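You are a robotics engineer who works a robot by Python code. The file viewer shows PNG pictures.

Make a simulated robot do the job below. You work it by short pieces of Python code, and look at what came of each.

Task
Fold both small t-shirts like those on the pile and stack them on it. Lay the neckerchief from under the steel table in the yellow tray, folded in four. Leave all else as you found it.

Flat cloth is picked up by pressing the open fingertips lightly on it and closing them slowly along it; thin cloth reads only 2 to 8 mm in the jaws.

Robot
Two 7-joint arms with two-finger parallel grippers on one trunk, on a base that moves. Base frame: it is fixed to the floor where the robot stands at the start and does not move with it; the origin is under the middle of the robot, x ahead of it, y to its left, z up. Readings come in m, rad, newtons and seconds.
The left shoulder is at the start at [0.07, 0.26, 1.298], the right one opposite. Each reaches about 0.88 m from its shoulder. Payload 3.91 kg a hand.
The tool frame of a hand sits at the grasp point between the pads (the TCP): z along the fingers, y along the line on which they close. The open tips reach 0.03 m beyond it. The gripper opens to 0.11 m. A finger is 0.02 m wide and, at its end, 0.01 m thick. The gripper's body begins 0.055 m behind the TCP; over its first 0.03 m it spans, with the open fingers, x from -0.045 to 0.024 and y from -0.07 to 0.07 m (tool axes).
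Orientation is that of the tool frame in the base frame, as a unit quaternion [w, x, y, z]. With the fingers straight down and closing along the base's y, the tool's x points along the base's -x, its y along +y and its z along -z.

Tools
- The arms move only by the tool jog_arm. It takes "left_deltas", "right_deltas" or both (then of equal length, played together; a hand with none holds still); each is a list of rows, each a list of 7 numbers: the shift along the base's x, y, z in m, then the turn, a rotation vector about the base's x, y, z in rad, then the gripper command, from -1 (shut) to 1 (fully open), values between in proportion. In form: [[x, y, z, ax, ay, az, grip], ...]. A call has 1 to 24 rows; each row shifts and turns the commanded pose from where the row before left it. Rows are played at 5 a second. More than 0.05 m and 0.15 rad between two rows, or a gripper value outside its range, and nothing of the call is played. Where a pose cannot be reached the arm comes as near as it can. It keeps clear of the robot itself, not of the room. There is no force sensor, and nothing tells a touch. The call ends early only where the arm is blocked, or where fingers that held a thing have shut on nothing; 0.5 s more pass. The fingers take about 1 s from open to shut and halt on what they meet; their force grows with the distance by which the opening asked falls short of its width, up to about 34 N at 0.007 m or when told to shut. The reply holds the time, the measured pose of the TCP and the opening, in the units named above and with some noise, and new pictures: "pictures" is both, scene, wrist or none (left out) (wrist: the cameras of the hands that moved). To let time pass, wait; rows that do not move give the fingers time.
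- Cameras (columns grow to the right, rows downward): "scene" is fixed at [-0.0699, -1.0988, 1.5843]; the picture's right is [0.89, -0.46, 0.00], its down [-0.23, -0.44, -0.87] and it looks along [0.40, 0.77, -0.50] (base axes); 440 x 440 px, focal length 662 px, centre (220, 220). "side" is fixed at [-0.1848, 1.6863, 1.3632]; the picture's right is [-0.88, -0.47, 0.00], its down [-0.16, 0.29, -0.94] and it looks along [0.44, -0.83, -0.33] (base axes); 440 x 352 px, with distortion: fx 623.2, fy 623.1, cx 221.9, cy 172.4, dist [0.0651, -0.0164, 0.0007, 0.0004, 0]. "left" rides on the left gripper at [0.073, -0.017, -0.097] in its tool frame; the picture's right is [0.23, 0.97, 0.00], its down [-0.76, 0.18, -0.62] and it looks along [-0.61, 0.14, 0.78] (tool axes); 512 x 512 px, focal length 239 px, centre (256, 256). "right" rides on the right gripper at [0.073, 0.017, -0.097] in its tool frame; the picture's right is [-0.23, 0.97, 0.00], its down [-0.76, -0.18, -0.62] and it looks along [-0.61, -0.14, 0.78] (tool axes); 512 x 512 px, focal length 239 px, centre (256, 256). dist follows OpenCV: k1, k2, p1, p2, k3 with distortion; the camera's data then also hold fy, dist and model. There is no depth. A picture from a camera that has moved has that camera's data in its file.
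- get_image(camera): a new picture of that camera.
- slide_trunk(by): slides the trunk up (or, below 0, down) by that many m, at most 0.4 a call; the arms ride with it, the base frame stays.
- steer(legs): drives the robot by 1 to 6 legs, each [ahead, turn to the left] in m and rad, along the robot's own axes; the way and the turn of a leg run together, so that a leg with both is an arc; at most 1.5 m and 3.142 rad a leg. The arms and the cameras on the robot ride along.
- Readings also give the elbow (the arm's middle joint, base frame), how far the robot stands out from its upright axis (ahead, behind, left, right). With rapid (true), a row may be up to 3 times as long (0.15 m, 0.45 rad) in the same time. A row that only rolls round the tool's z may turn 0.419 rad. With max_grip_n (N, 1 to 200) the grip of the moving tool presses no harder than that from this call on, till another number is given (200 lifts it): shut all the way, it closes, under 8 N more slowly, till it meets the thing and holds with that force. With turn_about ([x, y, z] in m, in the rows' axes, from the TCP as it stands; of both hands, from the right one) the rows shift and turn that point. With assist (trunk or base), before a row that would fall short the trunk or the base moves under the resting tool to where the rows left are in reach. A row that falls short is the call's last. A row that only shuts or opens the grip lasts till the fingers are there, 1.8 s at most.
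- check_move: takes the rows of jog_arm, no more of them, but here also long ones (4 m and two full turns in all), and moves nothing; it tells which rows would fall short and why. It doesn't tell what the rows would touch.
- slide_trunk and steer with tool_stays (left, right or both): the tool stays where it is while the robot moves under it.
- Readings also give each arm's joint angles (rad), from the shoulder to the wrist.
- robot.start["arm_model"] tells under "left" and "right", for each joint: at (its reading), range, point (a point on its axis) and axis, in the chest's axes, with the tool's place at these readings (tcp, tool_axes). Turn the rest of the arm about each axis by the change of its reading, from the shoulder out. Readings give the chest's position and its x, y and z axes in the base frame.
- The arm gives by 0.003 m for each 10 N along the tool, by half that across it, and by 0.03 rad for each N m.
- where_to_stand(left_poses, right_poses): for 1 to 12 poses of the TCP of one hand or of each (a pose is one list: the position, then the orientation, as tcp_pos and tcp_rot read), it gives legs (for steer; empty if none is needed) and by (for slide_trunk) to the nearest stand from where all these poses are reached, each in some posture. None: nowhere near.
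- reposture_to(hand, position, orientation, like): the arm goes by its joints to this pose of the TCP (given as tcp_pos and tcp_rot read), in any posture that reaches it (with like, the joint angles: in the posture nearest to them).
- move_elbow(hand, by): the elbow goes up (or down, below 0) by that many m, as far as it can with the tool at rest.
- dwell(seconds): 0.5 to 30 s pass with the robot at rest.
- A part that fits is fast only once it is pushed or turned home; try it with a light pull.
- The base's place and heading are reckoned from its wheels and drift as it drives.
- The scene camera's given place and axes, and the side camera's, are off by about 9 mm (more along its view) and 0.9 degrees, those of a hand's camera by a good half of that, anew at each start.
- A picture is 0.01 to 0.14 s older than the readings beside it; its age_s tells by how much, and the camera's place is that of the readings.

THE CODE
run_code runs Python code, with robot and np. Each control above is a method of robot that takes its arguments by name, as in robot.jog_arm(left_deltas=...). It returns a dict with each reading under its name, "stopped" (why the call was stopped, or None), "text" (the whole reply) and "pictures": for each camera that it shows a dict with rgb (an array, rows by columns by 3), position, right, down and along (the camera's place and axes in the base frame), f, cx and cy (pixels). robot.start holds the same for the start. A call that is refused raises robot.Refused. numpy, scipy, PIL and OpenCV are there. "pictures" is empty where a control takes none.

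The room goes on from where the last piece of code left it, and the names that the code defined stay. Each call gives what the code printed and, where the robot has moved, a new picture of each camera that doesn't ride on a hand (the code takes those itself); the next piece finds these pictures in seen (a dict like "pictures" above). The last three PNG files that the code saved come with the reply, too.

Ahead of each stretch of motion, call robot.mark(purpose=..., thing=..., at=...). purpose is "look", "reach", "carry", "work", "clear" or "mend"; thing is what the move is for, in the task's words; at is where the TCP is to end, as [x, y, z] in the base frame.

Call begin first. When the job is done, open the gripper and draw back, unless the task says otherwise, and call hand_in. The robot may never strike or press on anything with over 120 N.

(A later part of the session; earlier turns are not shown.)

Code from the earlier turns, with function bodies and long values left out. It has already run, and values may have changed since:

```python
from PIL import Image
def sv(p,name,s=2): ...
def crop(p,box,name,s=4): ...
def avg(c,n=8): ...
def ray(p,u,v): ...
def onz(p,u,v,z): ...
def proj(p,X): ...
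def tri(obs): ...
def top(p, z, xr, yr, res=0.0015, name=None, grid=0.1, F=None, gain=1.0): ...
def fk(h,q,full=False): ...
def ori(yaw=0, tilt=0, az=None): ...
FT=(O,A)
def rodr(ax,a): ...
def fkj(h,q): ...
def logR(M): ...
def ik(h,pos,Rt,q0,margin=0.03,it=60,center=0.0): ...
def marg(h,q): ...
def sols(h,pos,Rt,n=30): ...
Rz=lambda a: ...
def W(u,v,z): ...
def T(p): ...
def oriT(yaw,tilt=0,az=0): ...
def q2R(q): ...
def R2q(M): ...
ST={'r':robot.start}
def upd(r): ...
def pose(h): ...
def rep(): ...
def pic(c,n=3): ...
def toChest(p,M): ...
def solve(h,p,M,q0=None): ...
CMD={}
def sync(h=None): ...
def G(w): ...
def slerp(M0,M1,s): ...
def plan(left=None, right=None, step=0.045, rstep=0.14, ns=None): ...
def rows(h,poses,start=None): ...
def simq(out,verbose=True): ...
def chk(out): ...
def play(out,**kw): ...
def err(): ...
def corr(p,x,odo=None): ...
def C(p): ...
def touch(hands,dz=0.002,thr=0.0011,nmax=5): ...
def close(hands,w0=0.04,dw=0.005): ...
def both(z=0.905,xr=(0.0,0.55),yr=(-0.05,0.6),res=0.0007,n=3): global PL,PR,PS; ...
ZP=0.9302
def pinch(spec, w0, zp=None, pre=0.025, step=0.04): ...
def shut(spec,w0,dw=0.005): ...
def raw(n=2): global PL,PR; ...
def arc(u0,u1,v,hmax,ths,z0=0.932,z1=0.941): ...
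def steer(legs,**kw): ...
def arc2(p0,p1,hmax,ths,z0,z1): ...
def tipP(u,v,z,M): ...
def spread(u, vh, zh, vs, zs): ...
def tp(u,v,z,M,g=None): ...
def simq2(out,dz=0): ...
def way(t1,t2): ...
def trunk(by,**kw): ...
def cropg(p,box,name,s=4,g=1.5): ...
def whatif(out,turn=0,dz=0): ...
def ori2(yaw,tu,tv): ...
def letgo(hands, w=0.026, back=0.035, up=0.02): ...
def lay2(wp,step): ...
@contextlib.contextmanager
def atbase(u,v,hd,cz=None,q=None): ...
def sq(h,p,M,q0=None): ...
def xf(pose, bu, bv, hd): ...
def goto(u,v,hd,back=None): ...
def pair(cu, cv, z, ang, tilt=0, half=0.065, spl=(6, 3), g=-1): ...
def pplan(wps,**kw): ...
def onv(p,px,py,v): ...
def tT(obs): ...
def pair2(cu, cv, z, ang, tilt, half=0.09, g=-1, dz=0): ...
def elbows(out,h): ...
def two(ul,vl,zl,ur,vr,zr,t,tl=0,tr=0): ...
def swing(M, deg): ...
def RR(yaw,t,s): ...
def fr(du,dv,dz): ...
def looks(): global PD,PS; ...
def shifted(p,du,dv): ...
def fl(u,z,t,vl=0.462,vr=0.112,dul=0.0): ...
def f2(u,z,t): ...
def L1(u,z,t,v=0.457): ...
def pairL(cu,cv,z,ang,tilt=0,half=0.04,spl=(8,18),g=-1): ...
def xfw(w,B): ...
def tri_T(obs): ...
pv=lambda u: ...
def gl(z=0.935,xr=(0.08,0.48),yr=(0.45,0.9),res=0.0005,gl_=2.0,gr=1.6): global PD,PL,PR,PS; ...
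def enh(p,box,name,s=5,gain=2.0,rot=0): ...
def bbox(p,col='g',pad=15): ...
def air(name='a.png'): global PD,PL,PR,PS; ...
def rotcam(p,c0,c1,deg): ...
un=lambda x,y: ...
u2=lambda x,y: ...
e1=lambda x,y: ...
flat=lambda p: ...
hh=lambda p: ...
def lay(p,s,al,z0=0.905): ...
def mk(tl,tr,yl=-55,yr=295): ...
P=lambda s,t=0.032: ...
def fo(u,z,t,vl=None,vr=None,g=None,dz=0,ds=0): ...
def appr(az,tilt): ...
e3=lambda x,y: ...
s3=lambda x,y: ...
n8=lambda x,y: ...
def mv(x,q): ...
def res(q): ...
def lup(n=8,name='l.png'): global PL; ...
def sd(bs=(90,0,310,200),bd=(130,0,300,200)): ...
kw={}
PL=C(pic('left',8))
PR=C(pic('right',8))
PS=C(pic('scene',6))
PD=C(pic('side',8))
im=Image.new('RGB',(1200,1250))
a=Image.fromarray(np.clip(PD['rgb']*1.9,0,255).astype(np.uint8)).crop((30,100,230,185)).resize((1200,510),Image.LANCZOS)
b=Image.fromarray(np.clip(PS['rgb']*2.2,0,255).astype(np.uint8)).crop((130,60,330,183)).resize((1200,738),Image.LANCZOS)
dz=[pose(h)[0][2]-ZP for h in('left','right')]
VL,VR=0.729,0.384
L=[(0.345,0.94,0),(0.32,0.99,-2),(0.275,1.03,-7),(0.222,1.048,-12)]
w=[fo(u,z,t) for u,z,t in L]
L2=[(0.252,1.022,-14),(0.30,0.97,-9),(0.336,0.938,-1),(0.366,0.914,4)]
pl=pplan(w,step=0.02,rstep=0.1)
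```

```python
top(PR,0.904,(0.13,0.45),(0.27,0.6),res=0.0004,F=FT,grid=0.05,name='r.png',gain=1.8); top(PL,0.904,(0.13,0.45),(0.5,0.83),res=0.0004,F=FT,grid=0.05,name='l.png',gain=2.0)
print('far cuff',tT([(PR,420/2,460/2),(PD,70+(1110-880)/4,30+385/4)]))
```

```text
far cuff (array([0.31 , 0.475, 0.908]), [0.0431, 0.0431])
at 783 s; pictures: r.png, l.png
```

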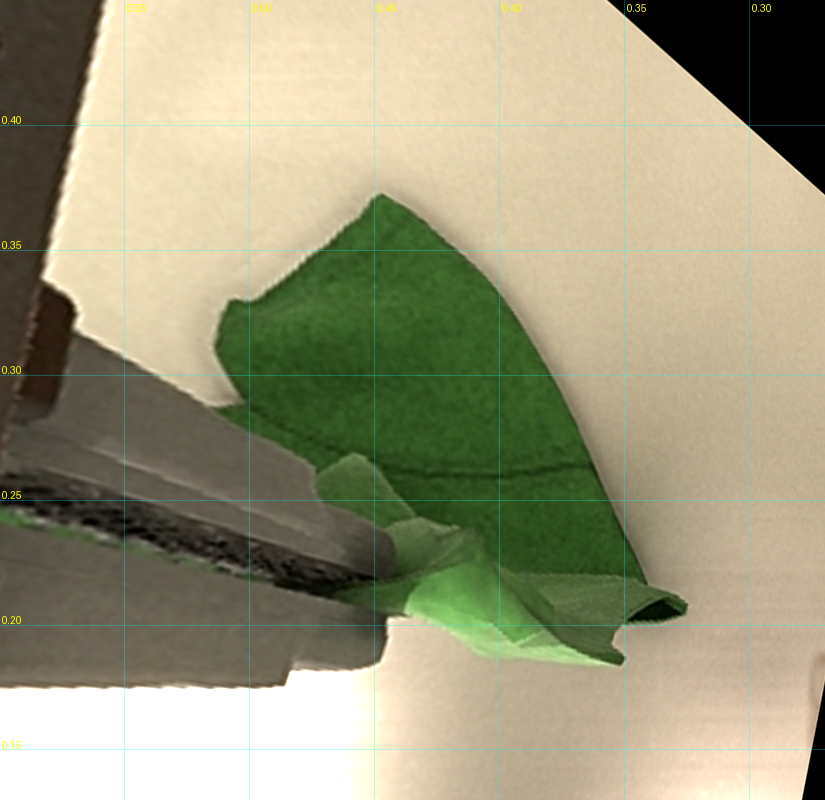

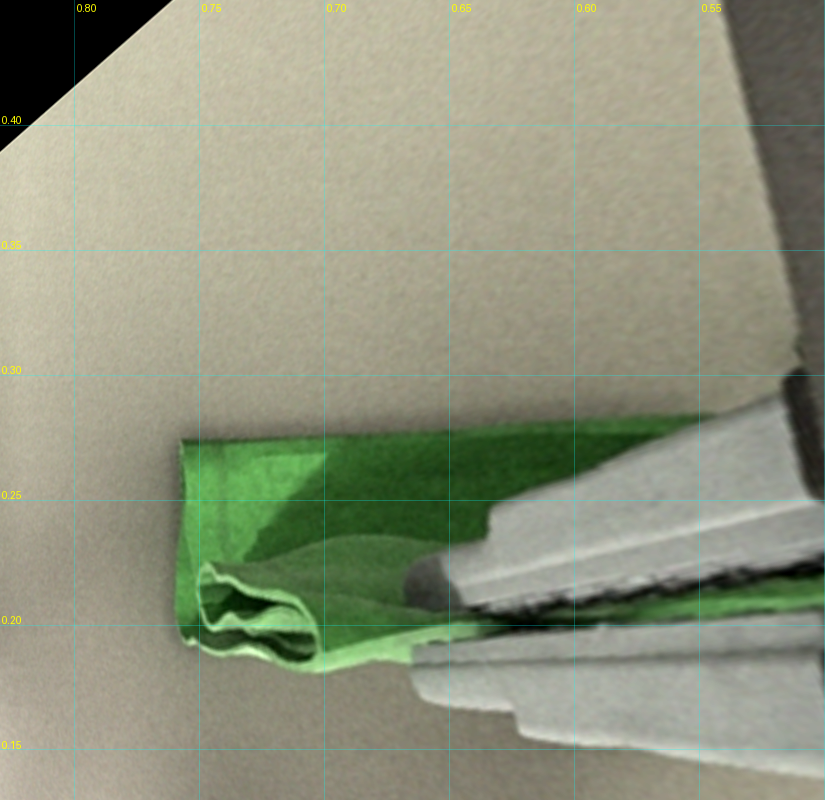

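```python
L2=[(0.252,1.022,-14),(0.297,0.973,-9),(0.333,0.942,-1),(0.363,0.917,4)]
w=[fo(*x) for x in L2]; pl=pplan(w,step=0.017,rstep=0.1); assert simq(pl); chk(pl)
robot.mark(purpose="work",thing="green t-shirt",at=[float(x) for x in w[-1]['right'][0]])
play(pl); err(); air(); sd((120,30,340,200),(50,30,220,200)); raw()
```

```text
left 13 rows; max err 0.0000 min margin 0.32 bad [] q end [ 1.57  0.3  -2.04  1.05 -1.11  0.17  0.91]
right 13 rows; max err 0.0000 min margin 0.21 bad [] q end [ 1.53 -0.15 -2.32  0.55 -1.02  0.54  0.8 ]
check: every row is in reach
left meas [0.3605 0.7285 0.946 ] d [-0.0004 -0.0005 -0.0009] rot [0.    0.006 0.001] w 0.0039
right meas [0.3609 0.3837 0.9471] d [-0.     -0.0003  0.0002] rot [ 0.002 -0.001  0.001] w 0.0042
at 790 s; pictures: scene, side, r.png, sd2.png, lr.png
```

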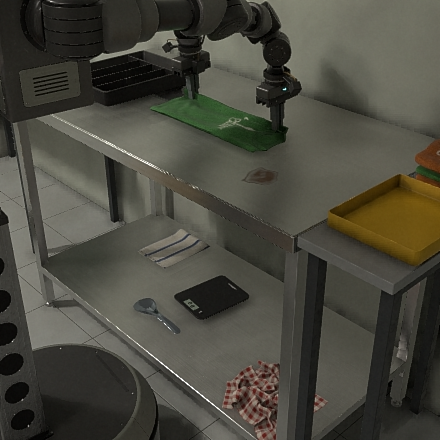

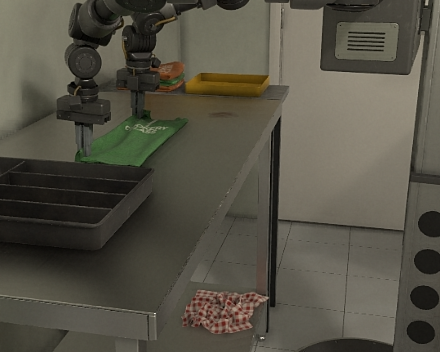

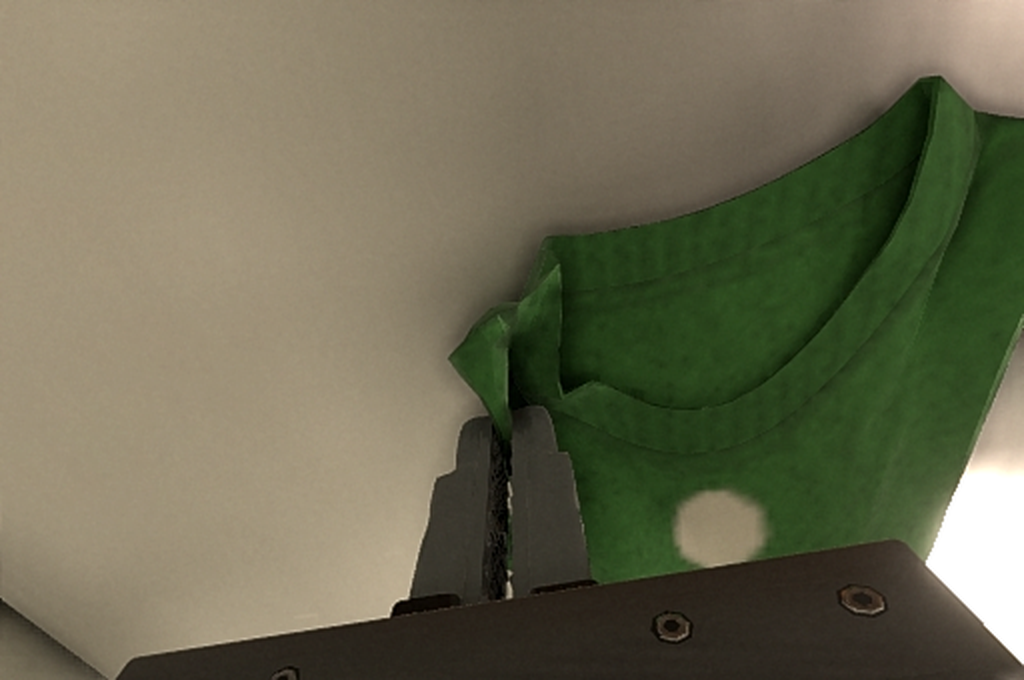

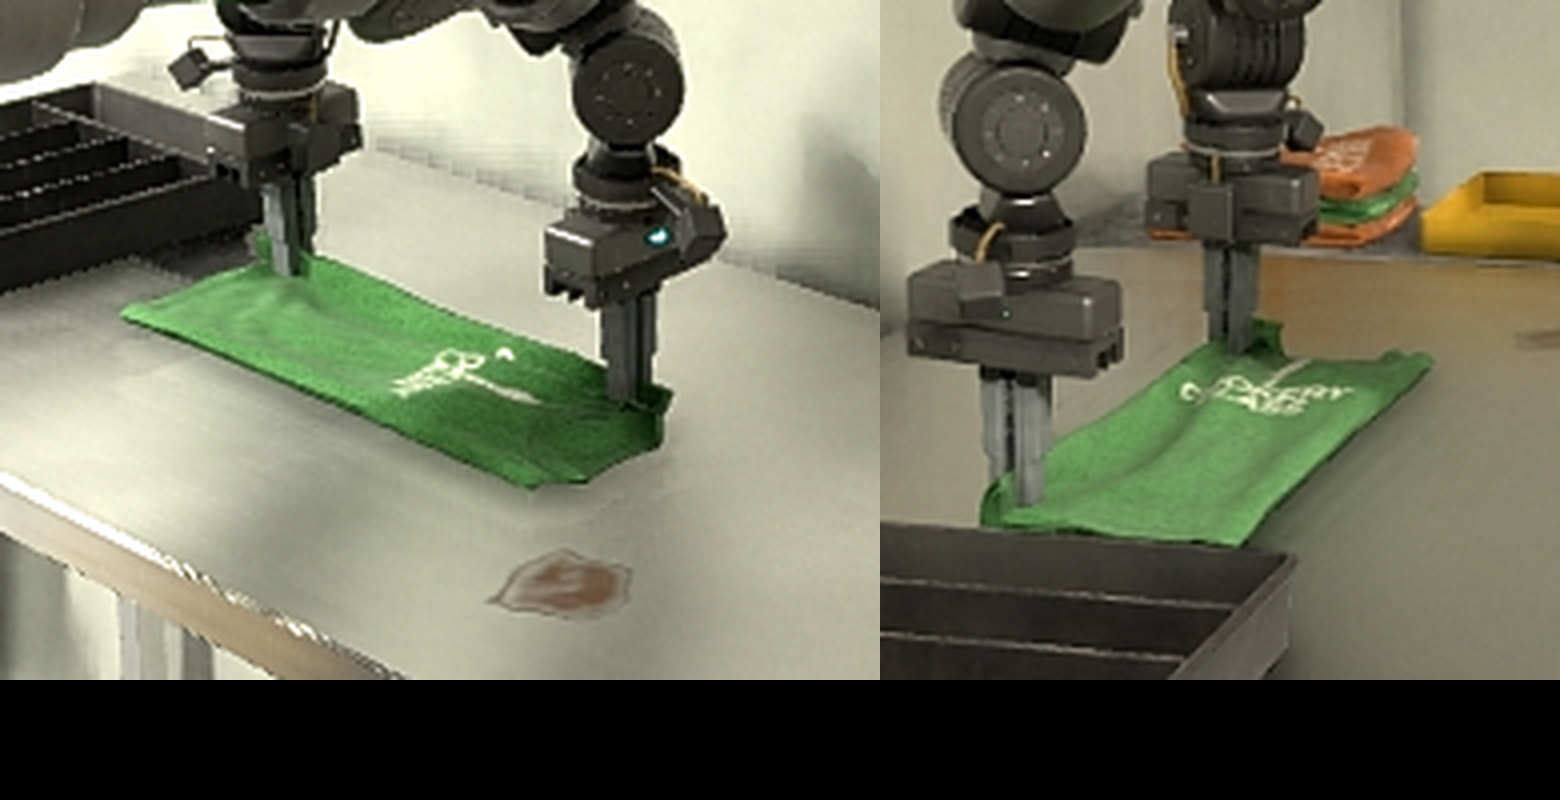

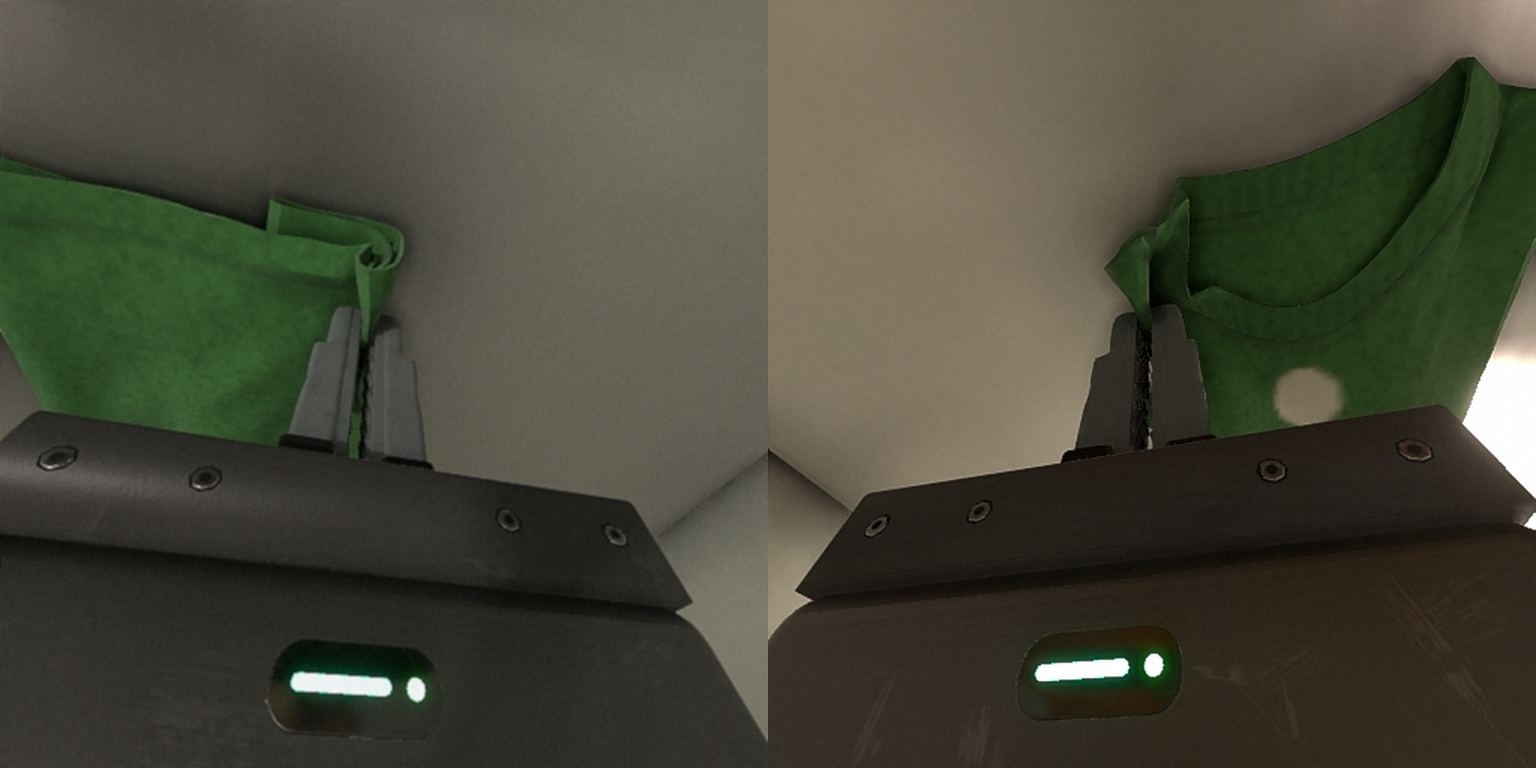

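```python
robot.mark(purpose="clear",thing="green t-shirt",at=[float(x) for x in W(0.365,0.384,1.0)])
kw={}
for h in('left','right'):
    p,M,g=CMD[h]; d=W(0.006,0,0)-W(0,0,0); kw[h]=[(p+d+[0,0,0.002],None,G(0.03)),(None,None,None),(p+d+[0,0,0.05],None,None)]
pl=plan(**kw,ns=[2,1,3]); assert simq(pl,False); play(pl)
robot.mark(purpose="reach",thing="green t-shirt",at=[float(x) for x in W(0.25,0.545,0.935)])
pl=plan(left=[(W(0.32,0.68,1.08),oriT(-105),G(0.105))],right=[(W(0.27,0.42,1.08),oriT(75),G(0.105))],step=0.03); assert simq(pl); play(pl); err()
PL=C(pic('left',8)); PR=C(pic('right',8)); PS=C(pic('scene',6))
top(PL,0.908,(0.15,0.45),(0.3,0.8),res=0.00045,F=FT,grid=0.05,name='l.png',gain=2.0); top(PR,0.91,(0.15,0.45),(0.3,0.8),res=0.00045,F=FT,grid=0.05,name='r.png',gain=1.6)
PD=C(pic('side',8)); im=Image.new('RGB',(1200,1250)); a=Image.fromarray(np.clip(PD['rgb']*1.9,0,255).astype(np.uint8)).crop((30,100,230,185)).resize((1200,510),Image.LANCZOS); b=Image.fromarray(np.clip(PS['rgb']*2.2,0,255).astype(np.uint8)).crop((130,60,330,183)).resize((1200,738),Image.LANCZOS); im.paste(a,(0,0)); im.paste(b,(0,512)); im.save('sd.png')
```

```text
left 5 rows; max err 0.0000 min margin 0.33 bad [] q end [ 1.9   0.24 -2.18  1.33 -1.13  0.43  0.93]
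right 5 rows; max err 0.0000 min margin 0.32 bad [] q end [ 1.9   0.04 -2.13  1.32 -1.12  0.45  1.45]
left meas [0.3202 0.6794 1.0784] d [ 0.0002 -0.0006 -0.0016] rot [ 0.003  0.003 -0.   ] w 0.105
right meas [0.2698 0.4195 1.0806] d [-0.0002 -0.0005  0.0006] rot [ 0.003  0.    -0.002] w 0.105
at 794 s; pictures: scene, side, l.png, r.png, sd.png
```

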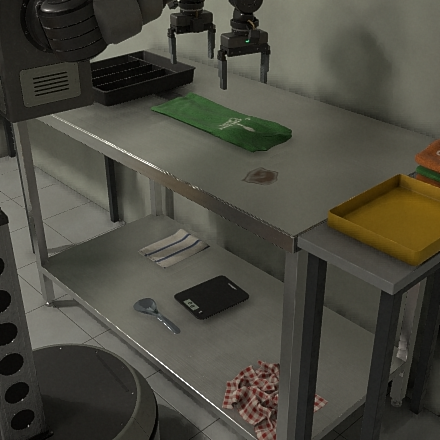

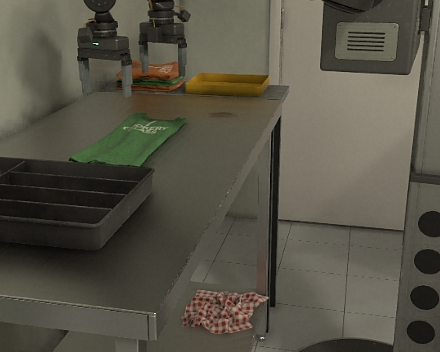

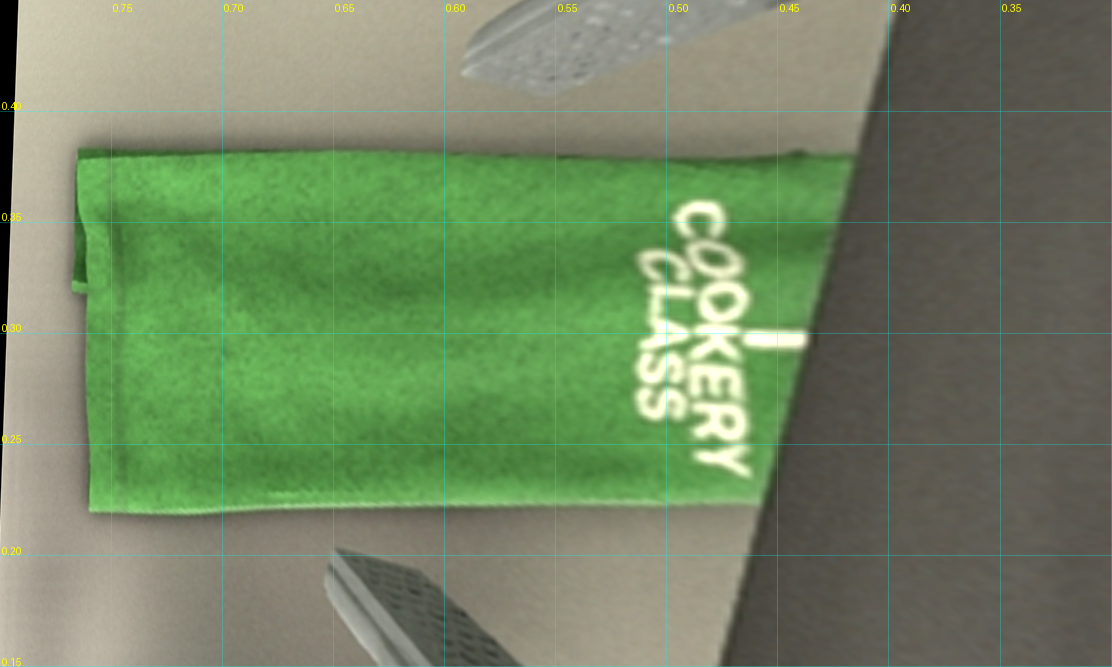

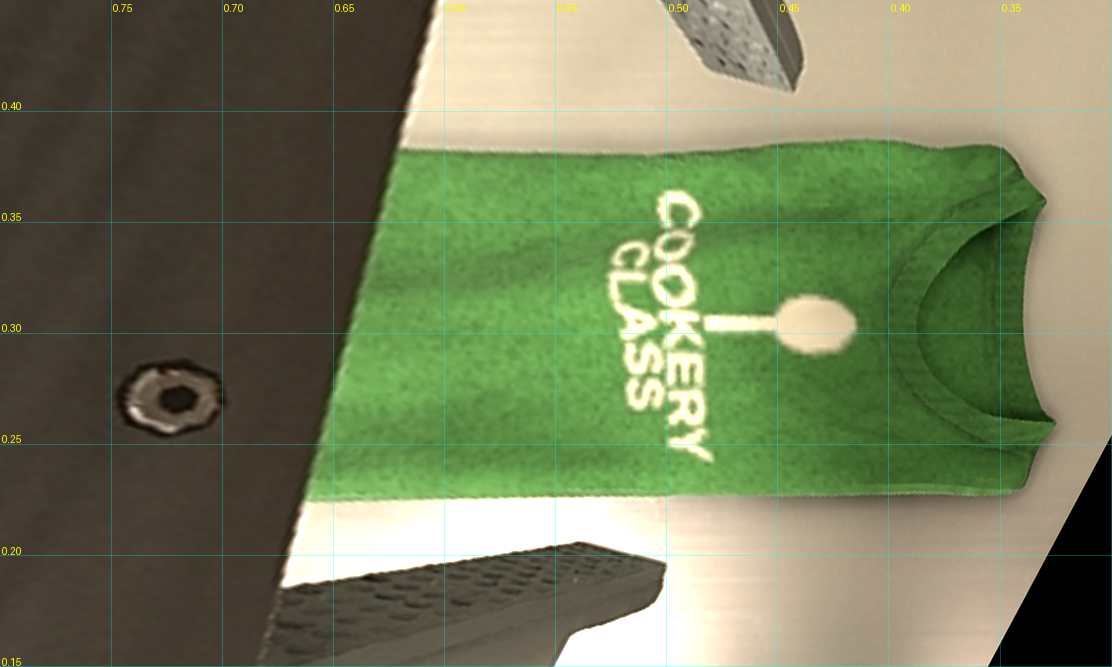

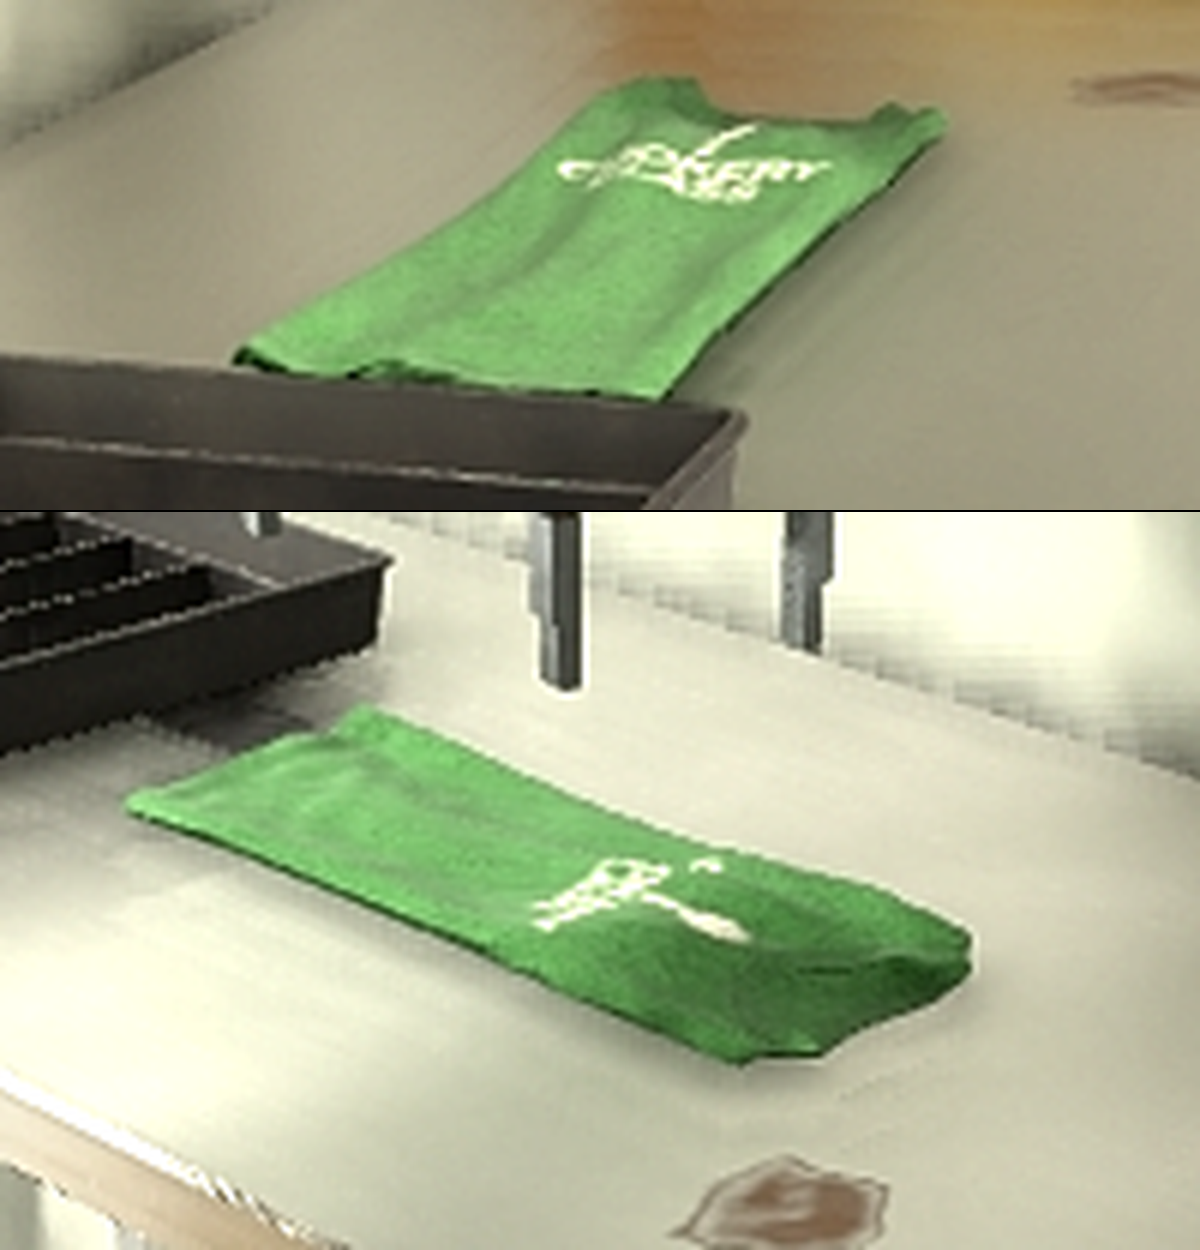

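```python
rep()
VM=0.551; CU=0.303
qL=[1.59,0.11,-2.24,0.97,-1.08,0.57,-0.34]; qR=[1.44,-0.34,-1.86,1.15,-1.2,-0.26,2.76]
res_=[]
for bv in(0.554,0.50,0.45):
  for hd in(-0.1,-0.2,-0.3,-0.4):
    for cz in (1.311,1.25):
      for sp in((6,20),(10,16)):
        P_=pairL(CU,VM,0.905,-88,half=0.044,spl=sp)
        with atbase(-0.312,bv,hd,cz):
            o=[]
            for h,q0 in(('left',qL),('right',qR)):
                pc,Mc=toChest(P_[h][0],P_[h][1]); q,e=ik(h,pc,Mc,np.array(q0),it=150,center=0.2,margin=0.02); o+=[round(float(e),4),round(float(marg(h,q)),2),round(float(q[3]),2),round(float(q[6]),2)]
        print(bv,hd,cz,sp,o)
```

```text
t 793.7 base T [-0.312  0.554] hd -0.098 chest z 1.3119
left [0.3202 0.6794 1.0784] w 0.105 q [ 1.88  0.25 -2.13  1.32 -1.18  0.41  0.9 ] elb [0.15 0.84 1.41]
right [0.2698 0.4195 1.0806] w 0.105 q [ 1.84  0.06 -2.    1.29 -1.25  0.37  1.39] elb [0.1  0.26 1.4 ]
0.554 -0.1 1.311 (6, 20) [0.0145, 0.02, 0.33, -0.52, 0.0, 0.21, 1.26, 2.77]
0.554 -0.1 1.311 (10, 16) [0.0998, 0.02, 0.14, -0.7, 0.0, 0.21, 1.2, 2.74]
0.554 -0.1 1.25 (6, 20) [0.0017, 0.02, 0.5, -0.46, 0.0, 0.07, 1.38, 2.94]
0.554 -0.1 1.25 (10, 16) [0.0262, 0.02, 0.49, -0.45, 0.0, 0.11, 1.32, 2.89]
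0.554 -0.2 1.311 (6, 20) [0.0, 0.21, 0.64, -0.46, 0.0, 0.17, 1.1, 2.59]
0.554 -0.2 1.311 (10, 16) [0.0014, 0.02, 0.47, -0.47, 0.0, 0.14, 1.01, 2.57]
0.554 -0.2 1.25 (6, 20) [0.0, 0.26, 0.79, -0.42, 0.0, 0.16, 1.23, 2.8]
0.554 -0.2 1.25 (10, 16) [0.0, 0.07, 0.69, -0.39, 0.0, 0.14, 1.15, 2.75]
0.554 -0.3 1.311 (6, 20) [0.0, 0.33, 0.89, -0.42, 0.0, 0.05, 0.9, 2.3]
0.554 -0.3 1.311 (10, 16) [0.0, 0.29, 0.75, -0.47, 0.0033, 0.02, 0.79, 2.21]
0.554 -0.3 1.25 (6, 20) [0.0, 0.33, 1.02, -0.34, 0.0, 0.04, 1.06, 2.63]
0.554 -0.3 1.25 (10, 16) [0.0, 0.28, 0.9, -0.4, 0.0026, 0.02, 0.91, 2.47]
0.554 -0.4 1.311 (6, 20) [0.0, 0.34, 1.1, -0.33, 0.1009, 0.02, 0.84, 2.4]
0.554 -0.4 1.311 (10, 16) [0.0, 0.34, 0.99, -0.39, 0.0963, 0.02, 0.88, 2.24]
0.554 -0.4 1.25 (6, 20) [0.0, 0.33, 1.21, -0.26, 0.0646, 0.02, 1.1, 2.56]
0.554 -0.4 1.25 (10, 16) [0.0, 0.33, 1.11, -0.32, 0.1424, 0.02, 1.07, 2.7]
0.5 -0.1 1.311 (6, 20) [0.0, 0.09, 0.59, -0.49, 0.0, 0.15, 1.05, 2.67]
0.5 -0.1 1.311 (10, 16) [0.0136, 0.02, 0.32, -0.66, 0.0, 0.12, 0.97, 2.64]
0.5 -0.1 1.25 (6, 20) [0.0, 0.19, 0.72, -0.5, 0.0, 0.12, 1.19, 2.88]
0.5 -0.1 1.25 (10, 16) [0.0017, 0.02, 0.53, -0.57, 0.0, 0.12, 1.12, 2.84]
0.5 -0.2 1.311 (6, 20) [0.0, 0.33, 0.81, -0.53, 0.0, 0.03, 0.84, 2.22]
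0.5 -0.2 1.311 (10, 16) [0.0, 0.2, 0.68, -0.54, 0.0068, 0.02, 0.79, 2.3]
0.5 -0.2 1.25 (6, 20) [0.0, 0.33, 0.96, -0.45, 0.0002, 0.02, 0.98, 2.65]
0.5 -0.2 1.25 (10, 16) [0.0, 0.23, 0.83, -0.5, 0.0063, 0.02, 0.91, 2.57]
0.5 -0.3 1.311 (6, 20) [0.0, 0.34, 1.04, -0.43, 0.1212, 0.02, 0.81, 1.93]
0.5 -0.3 1.311 (10, 16) [0.0, 0.33, 0.92, -0.5, 0.1497, 0.02, 0.74, 1.97]
0.5 -0.3 1.25 (6, 20) [0.0, 0.33, 1.16, -0.36, 0.09, 0.02, 0.99, 2.49]
0.5 -0.3 1.25 (10, 16) [0.0, 0.32, 1.05, -0.42, 0.0925, 0.02, 1.0, 2.48]
0.5 -0.4 1.311 (6, 20) [0.0, 0.34, 1.22, -0.36, 0.1234, 0.02, 0.99, 2.36]
0.5 -0.4 1.311 (10, 16) [0.0, 0.33, 1.12, -0.42, 0.2619, 0.02, 1.1, 2.81]
0.5 -0.4 1.25 (6, 20) [0.0, 0.32, 1.32, -0.3, 0.2376, 0.02, 1.16, 2.9]
0.5 -0.4 1.25 (10, 16) [0.0, 0.32, 1.23, -0.36, 0.1518, 0.02, 0.8, 2.18]
0.45 -0.1 1.311 (6, 20) [0.0, 0.28, 0.69, -0.63, 0.0021, 0.02, 0.8, 2.3]
0.45 -0.1 1.311 (10, 16) [0.0001, 0.02, 0.59, -0.55, 0.0094, 0.02, 0.76, 2.34]
0.45 -0.1 1.25 (6, 20) [0.0, 0.29, 0.84, -0.57, 0.0034, 0.02, 0.92, 2.66]
0.45 -0.1 1.25 (10, 16) [0.0, 0.1, 0.72, -0.58, 0.009, 0.02, 0.88, 2.64]
0.45 -0.2 1.311 (6, 20) [0.0, 0.33, 0.94, -0.56, 0.0722, 0.02, 0.82, 2.18]
0.45 -0.2 1.311 (10, 16) [0.0, 0.31, 0.8, -0.61, 0.1026, 0.02, 0.75, 2.14]
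0.45 -0.2 1.25 (6, 20) [0.0, 0.32, 1.07, -0.48, 0.068, 0.02, 0.99, 2.56]
0.45 -0.2 1.25 (10, 16) [0.0, 0.28, 0.94, -0.54, 0.143, 0.02, 0.69, 2.46]
0.45 -0.3 1.311 (6, 20) [0.0, 0.34, 1.14, -0.47, 0.1615, 0.02, 0.83, 2.06]
0.45 -0.3 1.311 (10, 16) [0.0, 0.32, 1.02, -0.53, 0.2646, 0.02, 1.14, 2.96]
0.45 -0.3 1.25 (6, 20) [0.0, 0.32, 1.25, -0.41, 0.1551, 0.02, 1.08, 2.58]
0.45 -0.3 1.25 (10, 16) [0.0, 0.31, 1.14, -0.47, 0.1065, 0.02, 0.88, 2.41]
0.45 -0.4 1.311 (6, 20) [0.0, 0.34, 1.29, -0.42, 0.2909, 0.02, 0.83, 2.14]
0.45 -0.4 1.311 (10, 16) [0.0, 0.33, 1.2, -0.47, 0.2338, 0.02, 1.02, 2.58]
0.45 -0.4 1.25 (6, 20) [0.0, 0.31, 1.39, -0.36, 0.2265, 0.02, 1.04, 2.58]
0.45 -0.4 1.25 (10, 16) [0.0, 0.3, 1.3, -0.41, 0.1978, 0.02, 0.85, 2.28]
at 794 s; pictures: none, as the robot has not moved
```

```python
rep()
both(0.905,(0.1,0.5),(0.25,0.85),0.0007)
```

```text
t 793.7 base T [-0.312  0.554] hd -0.098 chest z 1.3119
left [0.3202 0.6794 1.0784] w 0.105 q [ 1.88  0.25 -2.13  1.32 -1.18  0.41  0.9 ] elb [0.15 0.84 1.41]
right [0.2698 0.4195 1.0806] w 0.105 q [ 1.84  0.06 -2.    1.29 -1.25  0.37  1.39] elb [0.1  0.26 1.4 ]
at 794 s; pictures: l.png, r.png, s.png
```

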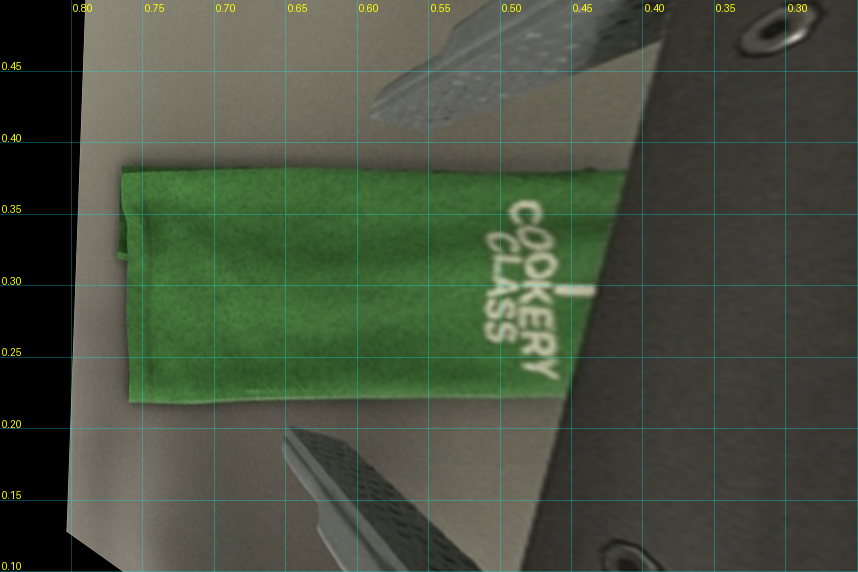

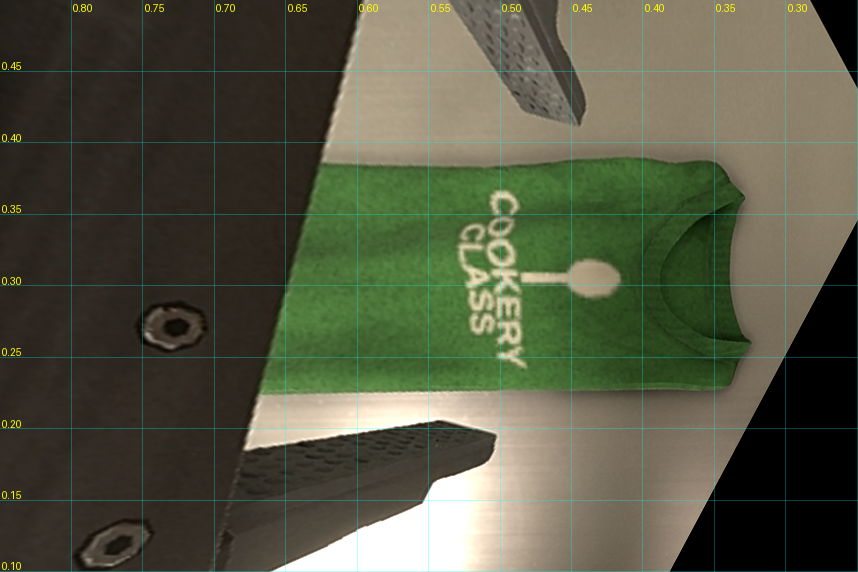

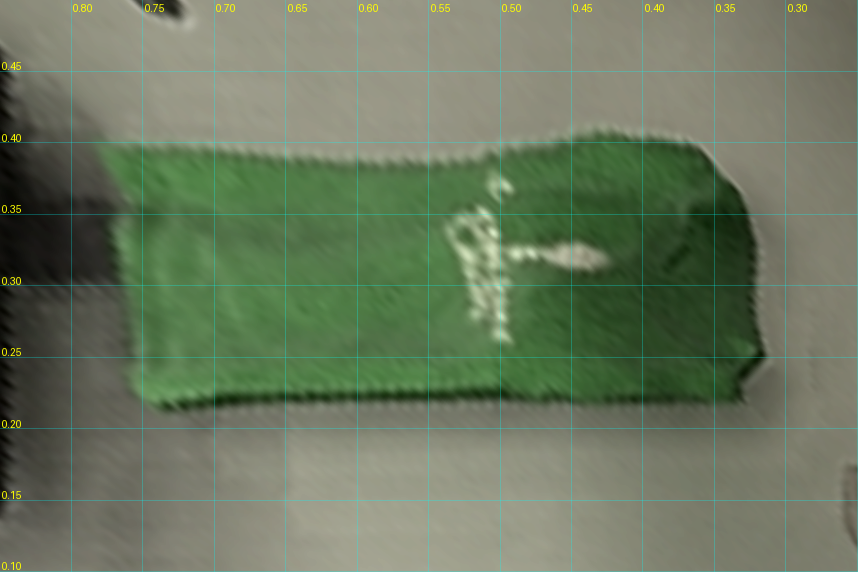

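```python
def midplan(half=0.044,spl=(6,20),hd=-13):
    w=[pairL(CU,VM,0.985,-88,0,half,spl,G(0.105)),pairL(CU,VM,0.925,-88,0,half,spl,G(0.105)),pairL(CU,VM,0.905,-88,0,half,spl,G(0.105))]
    w2=[pairL(CU,VM,0.99,-88,0,half,spl),pairL(CU,VM-0.015,1.075,-82,0,half,spl),pairL(CU,VM-0.05,1.125,-55,5,half,(9,17)),pairL(0.28,VM-0.12,1.20,hd,20,half,(13,13))]
    return w,w2
w,w2=midplan()
for hd in(-0.2,-0.23,-0.26):
    with atbase(-0.312,0.554,hd):
        print(hd); 
        # hands ride with the base
        old=dict(CMD)
        b=ST['r']['robot x, y, heading']; c=np.array([b[0],b[1],0]); Q=Rz(hd+0.098)
        for h in CMD: CMD[h]=(c+Q@(old[h][0]-c),Q@old[h][1],old[h][2])
        simq(pplan(w+w2))
        CMD.update(old)
```

```text
-0.2
left 26 rows; max err 0.0000 min margin 0.19 bad [] q end [ 2.11  0.23 -1.91  1.63 -1.03  0.21  1.41]
right 26 rows; max err 0.0000 min margin 0.15 bad [] q end [ 2.13  0.23 -1.92  1.65 -1.03  0.2   1.48]
-0.23
left 26 rows; max err 0.0000 min margin 0.23 bad [] q end [ 2.12  0.27 -1.91  1.67 -1.04  0.2   1.43]
right 26 rows; max err 0.0000 min margin 0.12 bad [] q end [ 2.12  0.2  -1.91  1.62 -1.03  0.21  1.46]
-0.26
left 26 rows; max err 0.0000 min margin 0.26 bad [] q end [ 2.13  0.31 -1.92  1.71 -1.05  0.19  1.46]
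right 26 rows; max err 0.0000 min margin 0.08 bad [] q end [ 2.11  0.16 -1.91  1.58 -1.02  0.23  1.44]
at 794 s; pictures: none, as the robot has not moved
```

```python
B=(-0.312,0.554,-0.21)
t=chk(pplan(xfw(w,B)))
t2=chk(pplan(xfw(w+w2,B)))
```

```text
check: every row is in reach
check: every row is in reach
at 794 s; pictures: scene, side
```

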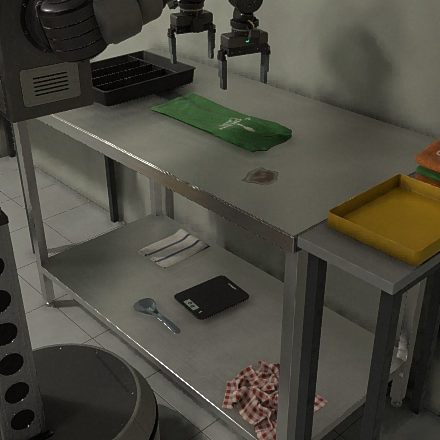

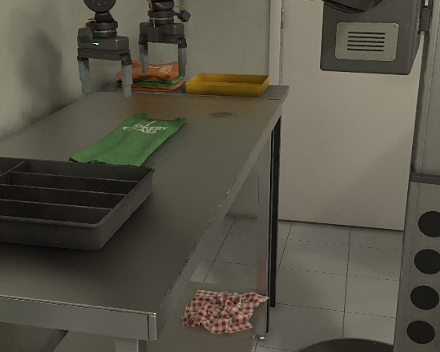

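```python
robot.mark(purpose='reach',thing='green t-shirt',at=W(CU,VM,0.935).tolist())
steer([[0,-0.115]])
pl=pplan([pairL(CU,VM,0.975,-88,0,0.044,(6,20),G(0.105))])
t=chk(pl)
if 'every' in t: play(pl); err()
both(0.905,(0.1,0.5),(0.25,0.85),0.0007)
```

```text
t 795.2 base T [-0.312  0.557] hd -0.221 chest z 1.3119
left [0.3299 0.6015 1.0789] w 0.105 q [ 1.88  0.25 -2.13  1.32 -1.18  0.41  0.9 ] elb [0.18 0.78 1.41]
right [0.2496 0.3499 1.0807] w 0.105 q [ 1.84  0.06 -2.    1.28 -1.25  0.37  1.39] elb [0.06 0.21 1.4 ]
check: every row is in reach
left meas [0.3507 0.5538 1.0055] d [0.0006 0.0011 0.0007] rot [ 0.001  0.001 -0.002] w 0.105
right meas [0.2506 0.5503 1.0022] d [ 0.0018  0.0012 -0.001 ] rot [-0.006  0.004  0.002] w 0.105
at 798 s; pictures: scene, side, l.png, r.png, s.png
```

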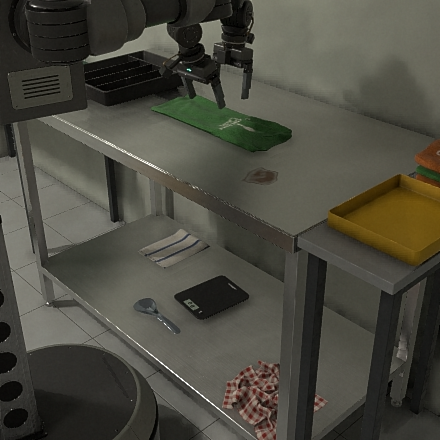

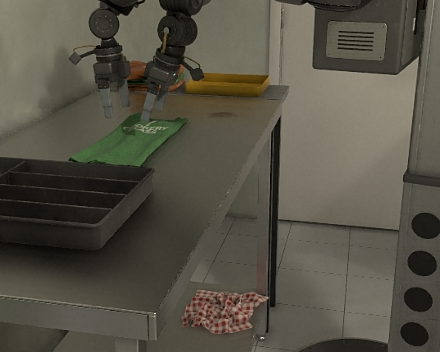

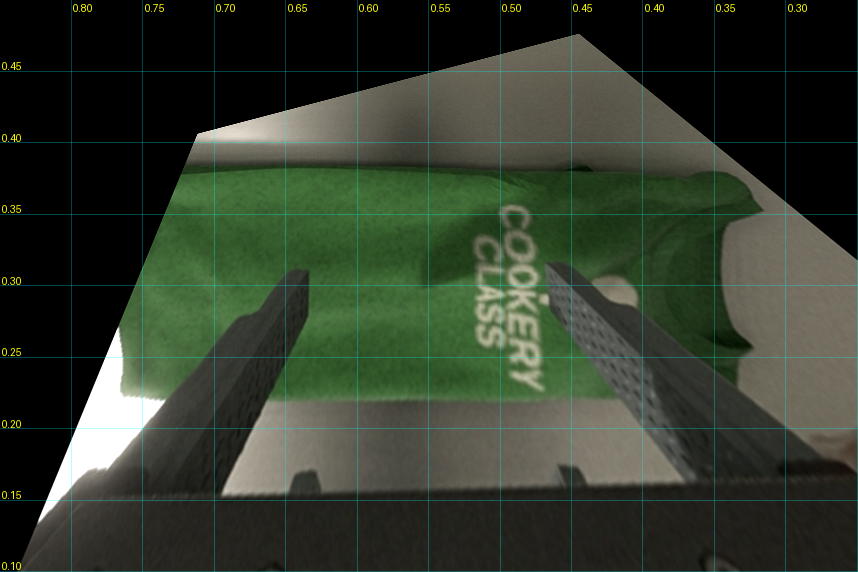

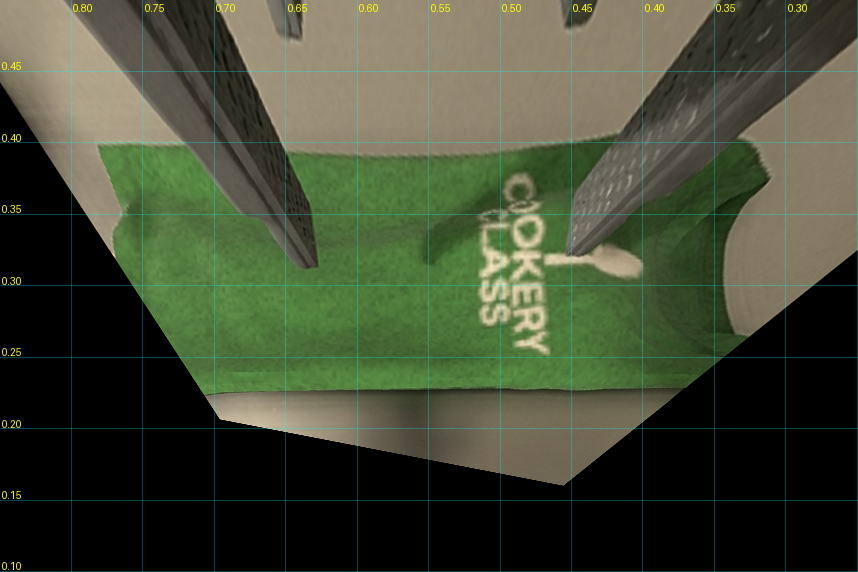

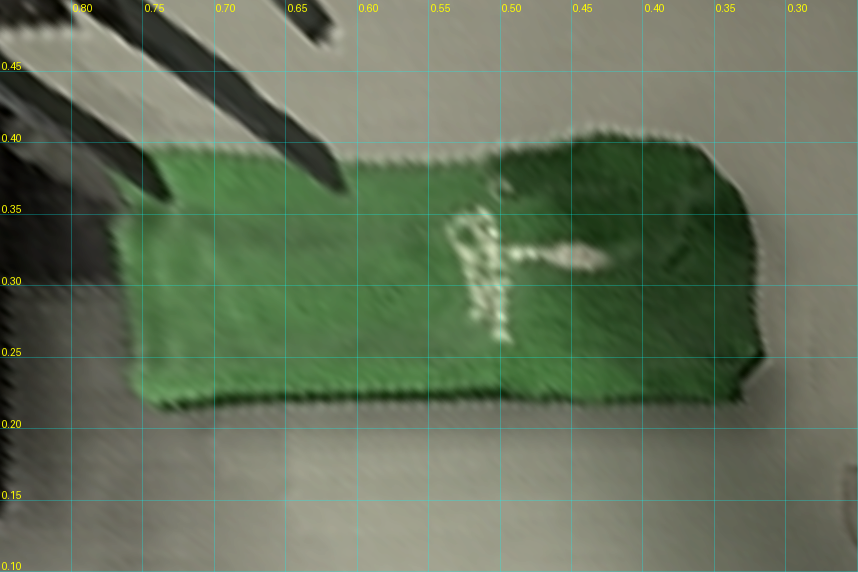

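```python
def two(zl,zr,ang=-89,g=G(0.105)):
    return {'left':pairL(CU+0.001,VM,zl,ang,0,0.044,(6,20),g)['left'],'right':pairL(CU+0.001,VM,zr,ang,0,0.044,(6,20),g)['right']}
pl=pplan([two(0.925,0.927),two(0.909,0.911),two(0.9037,0.9058),two(0.9037,0.9058)],step=[0.03,0.01,0.004,1])
t=chk(pl)
if 'every' in t: play(pl); err()
raw()
```

```text
check: every row is in reach
left meas [0.351  0.5531 0.9357] d [-0.0001  0.0012  0.0022] rot [-0.003 -0.002  0.002] w 0.105
right meas [0.2512 0.5517 0.9358] d [0.0014 0.0016 0.0018] rot [-0.004 -0.001 -0.003] w 0.105
at 800 s; pictures: scene, side, lr.png
```

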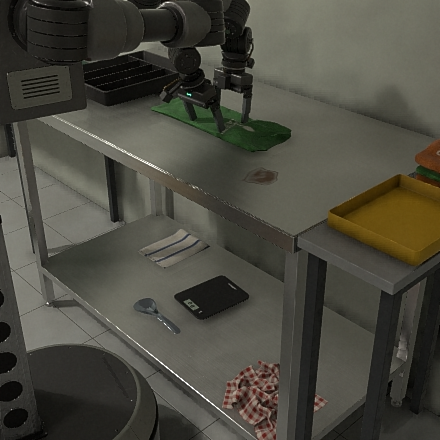

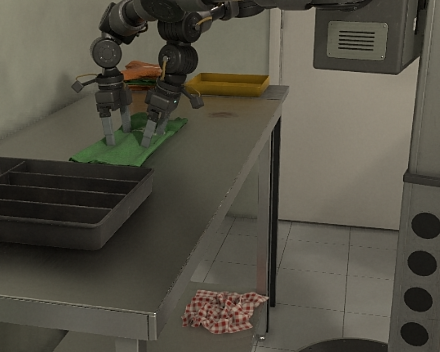

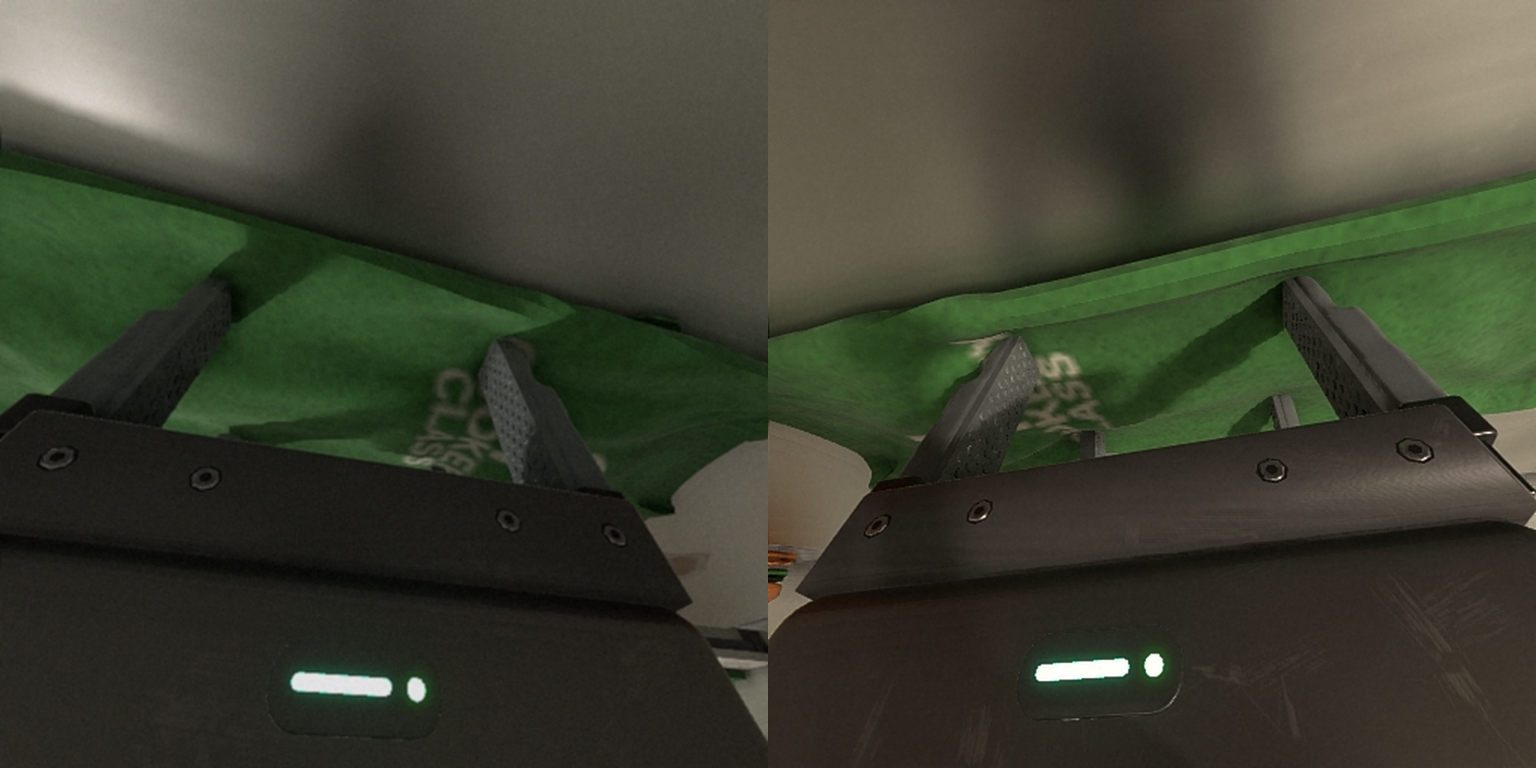

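```python
robot.mark(purpose='work',thing='green t-shirt',at=W(CU,VM,0.935).tolist())
spec={h:((0,0),None,(0,0)) for h in('left','right')}
shut(spec,0.105,0.006)
raw()
```

```text
left meas [0.3514 0.5538 0.9359] d [0.0003 0.002  0.0024] rot [-0.002  0.002 -0.002] w 0.0081
right meas [0.2513 0.5512 0.9359] d [0.0015 0.0012 0.0019] rot [-0.     0.004 -0.004] w 0.0081
at 811 s; pictures: scene, side, lr.png
```

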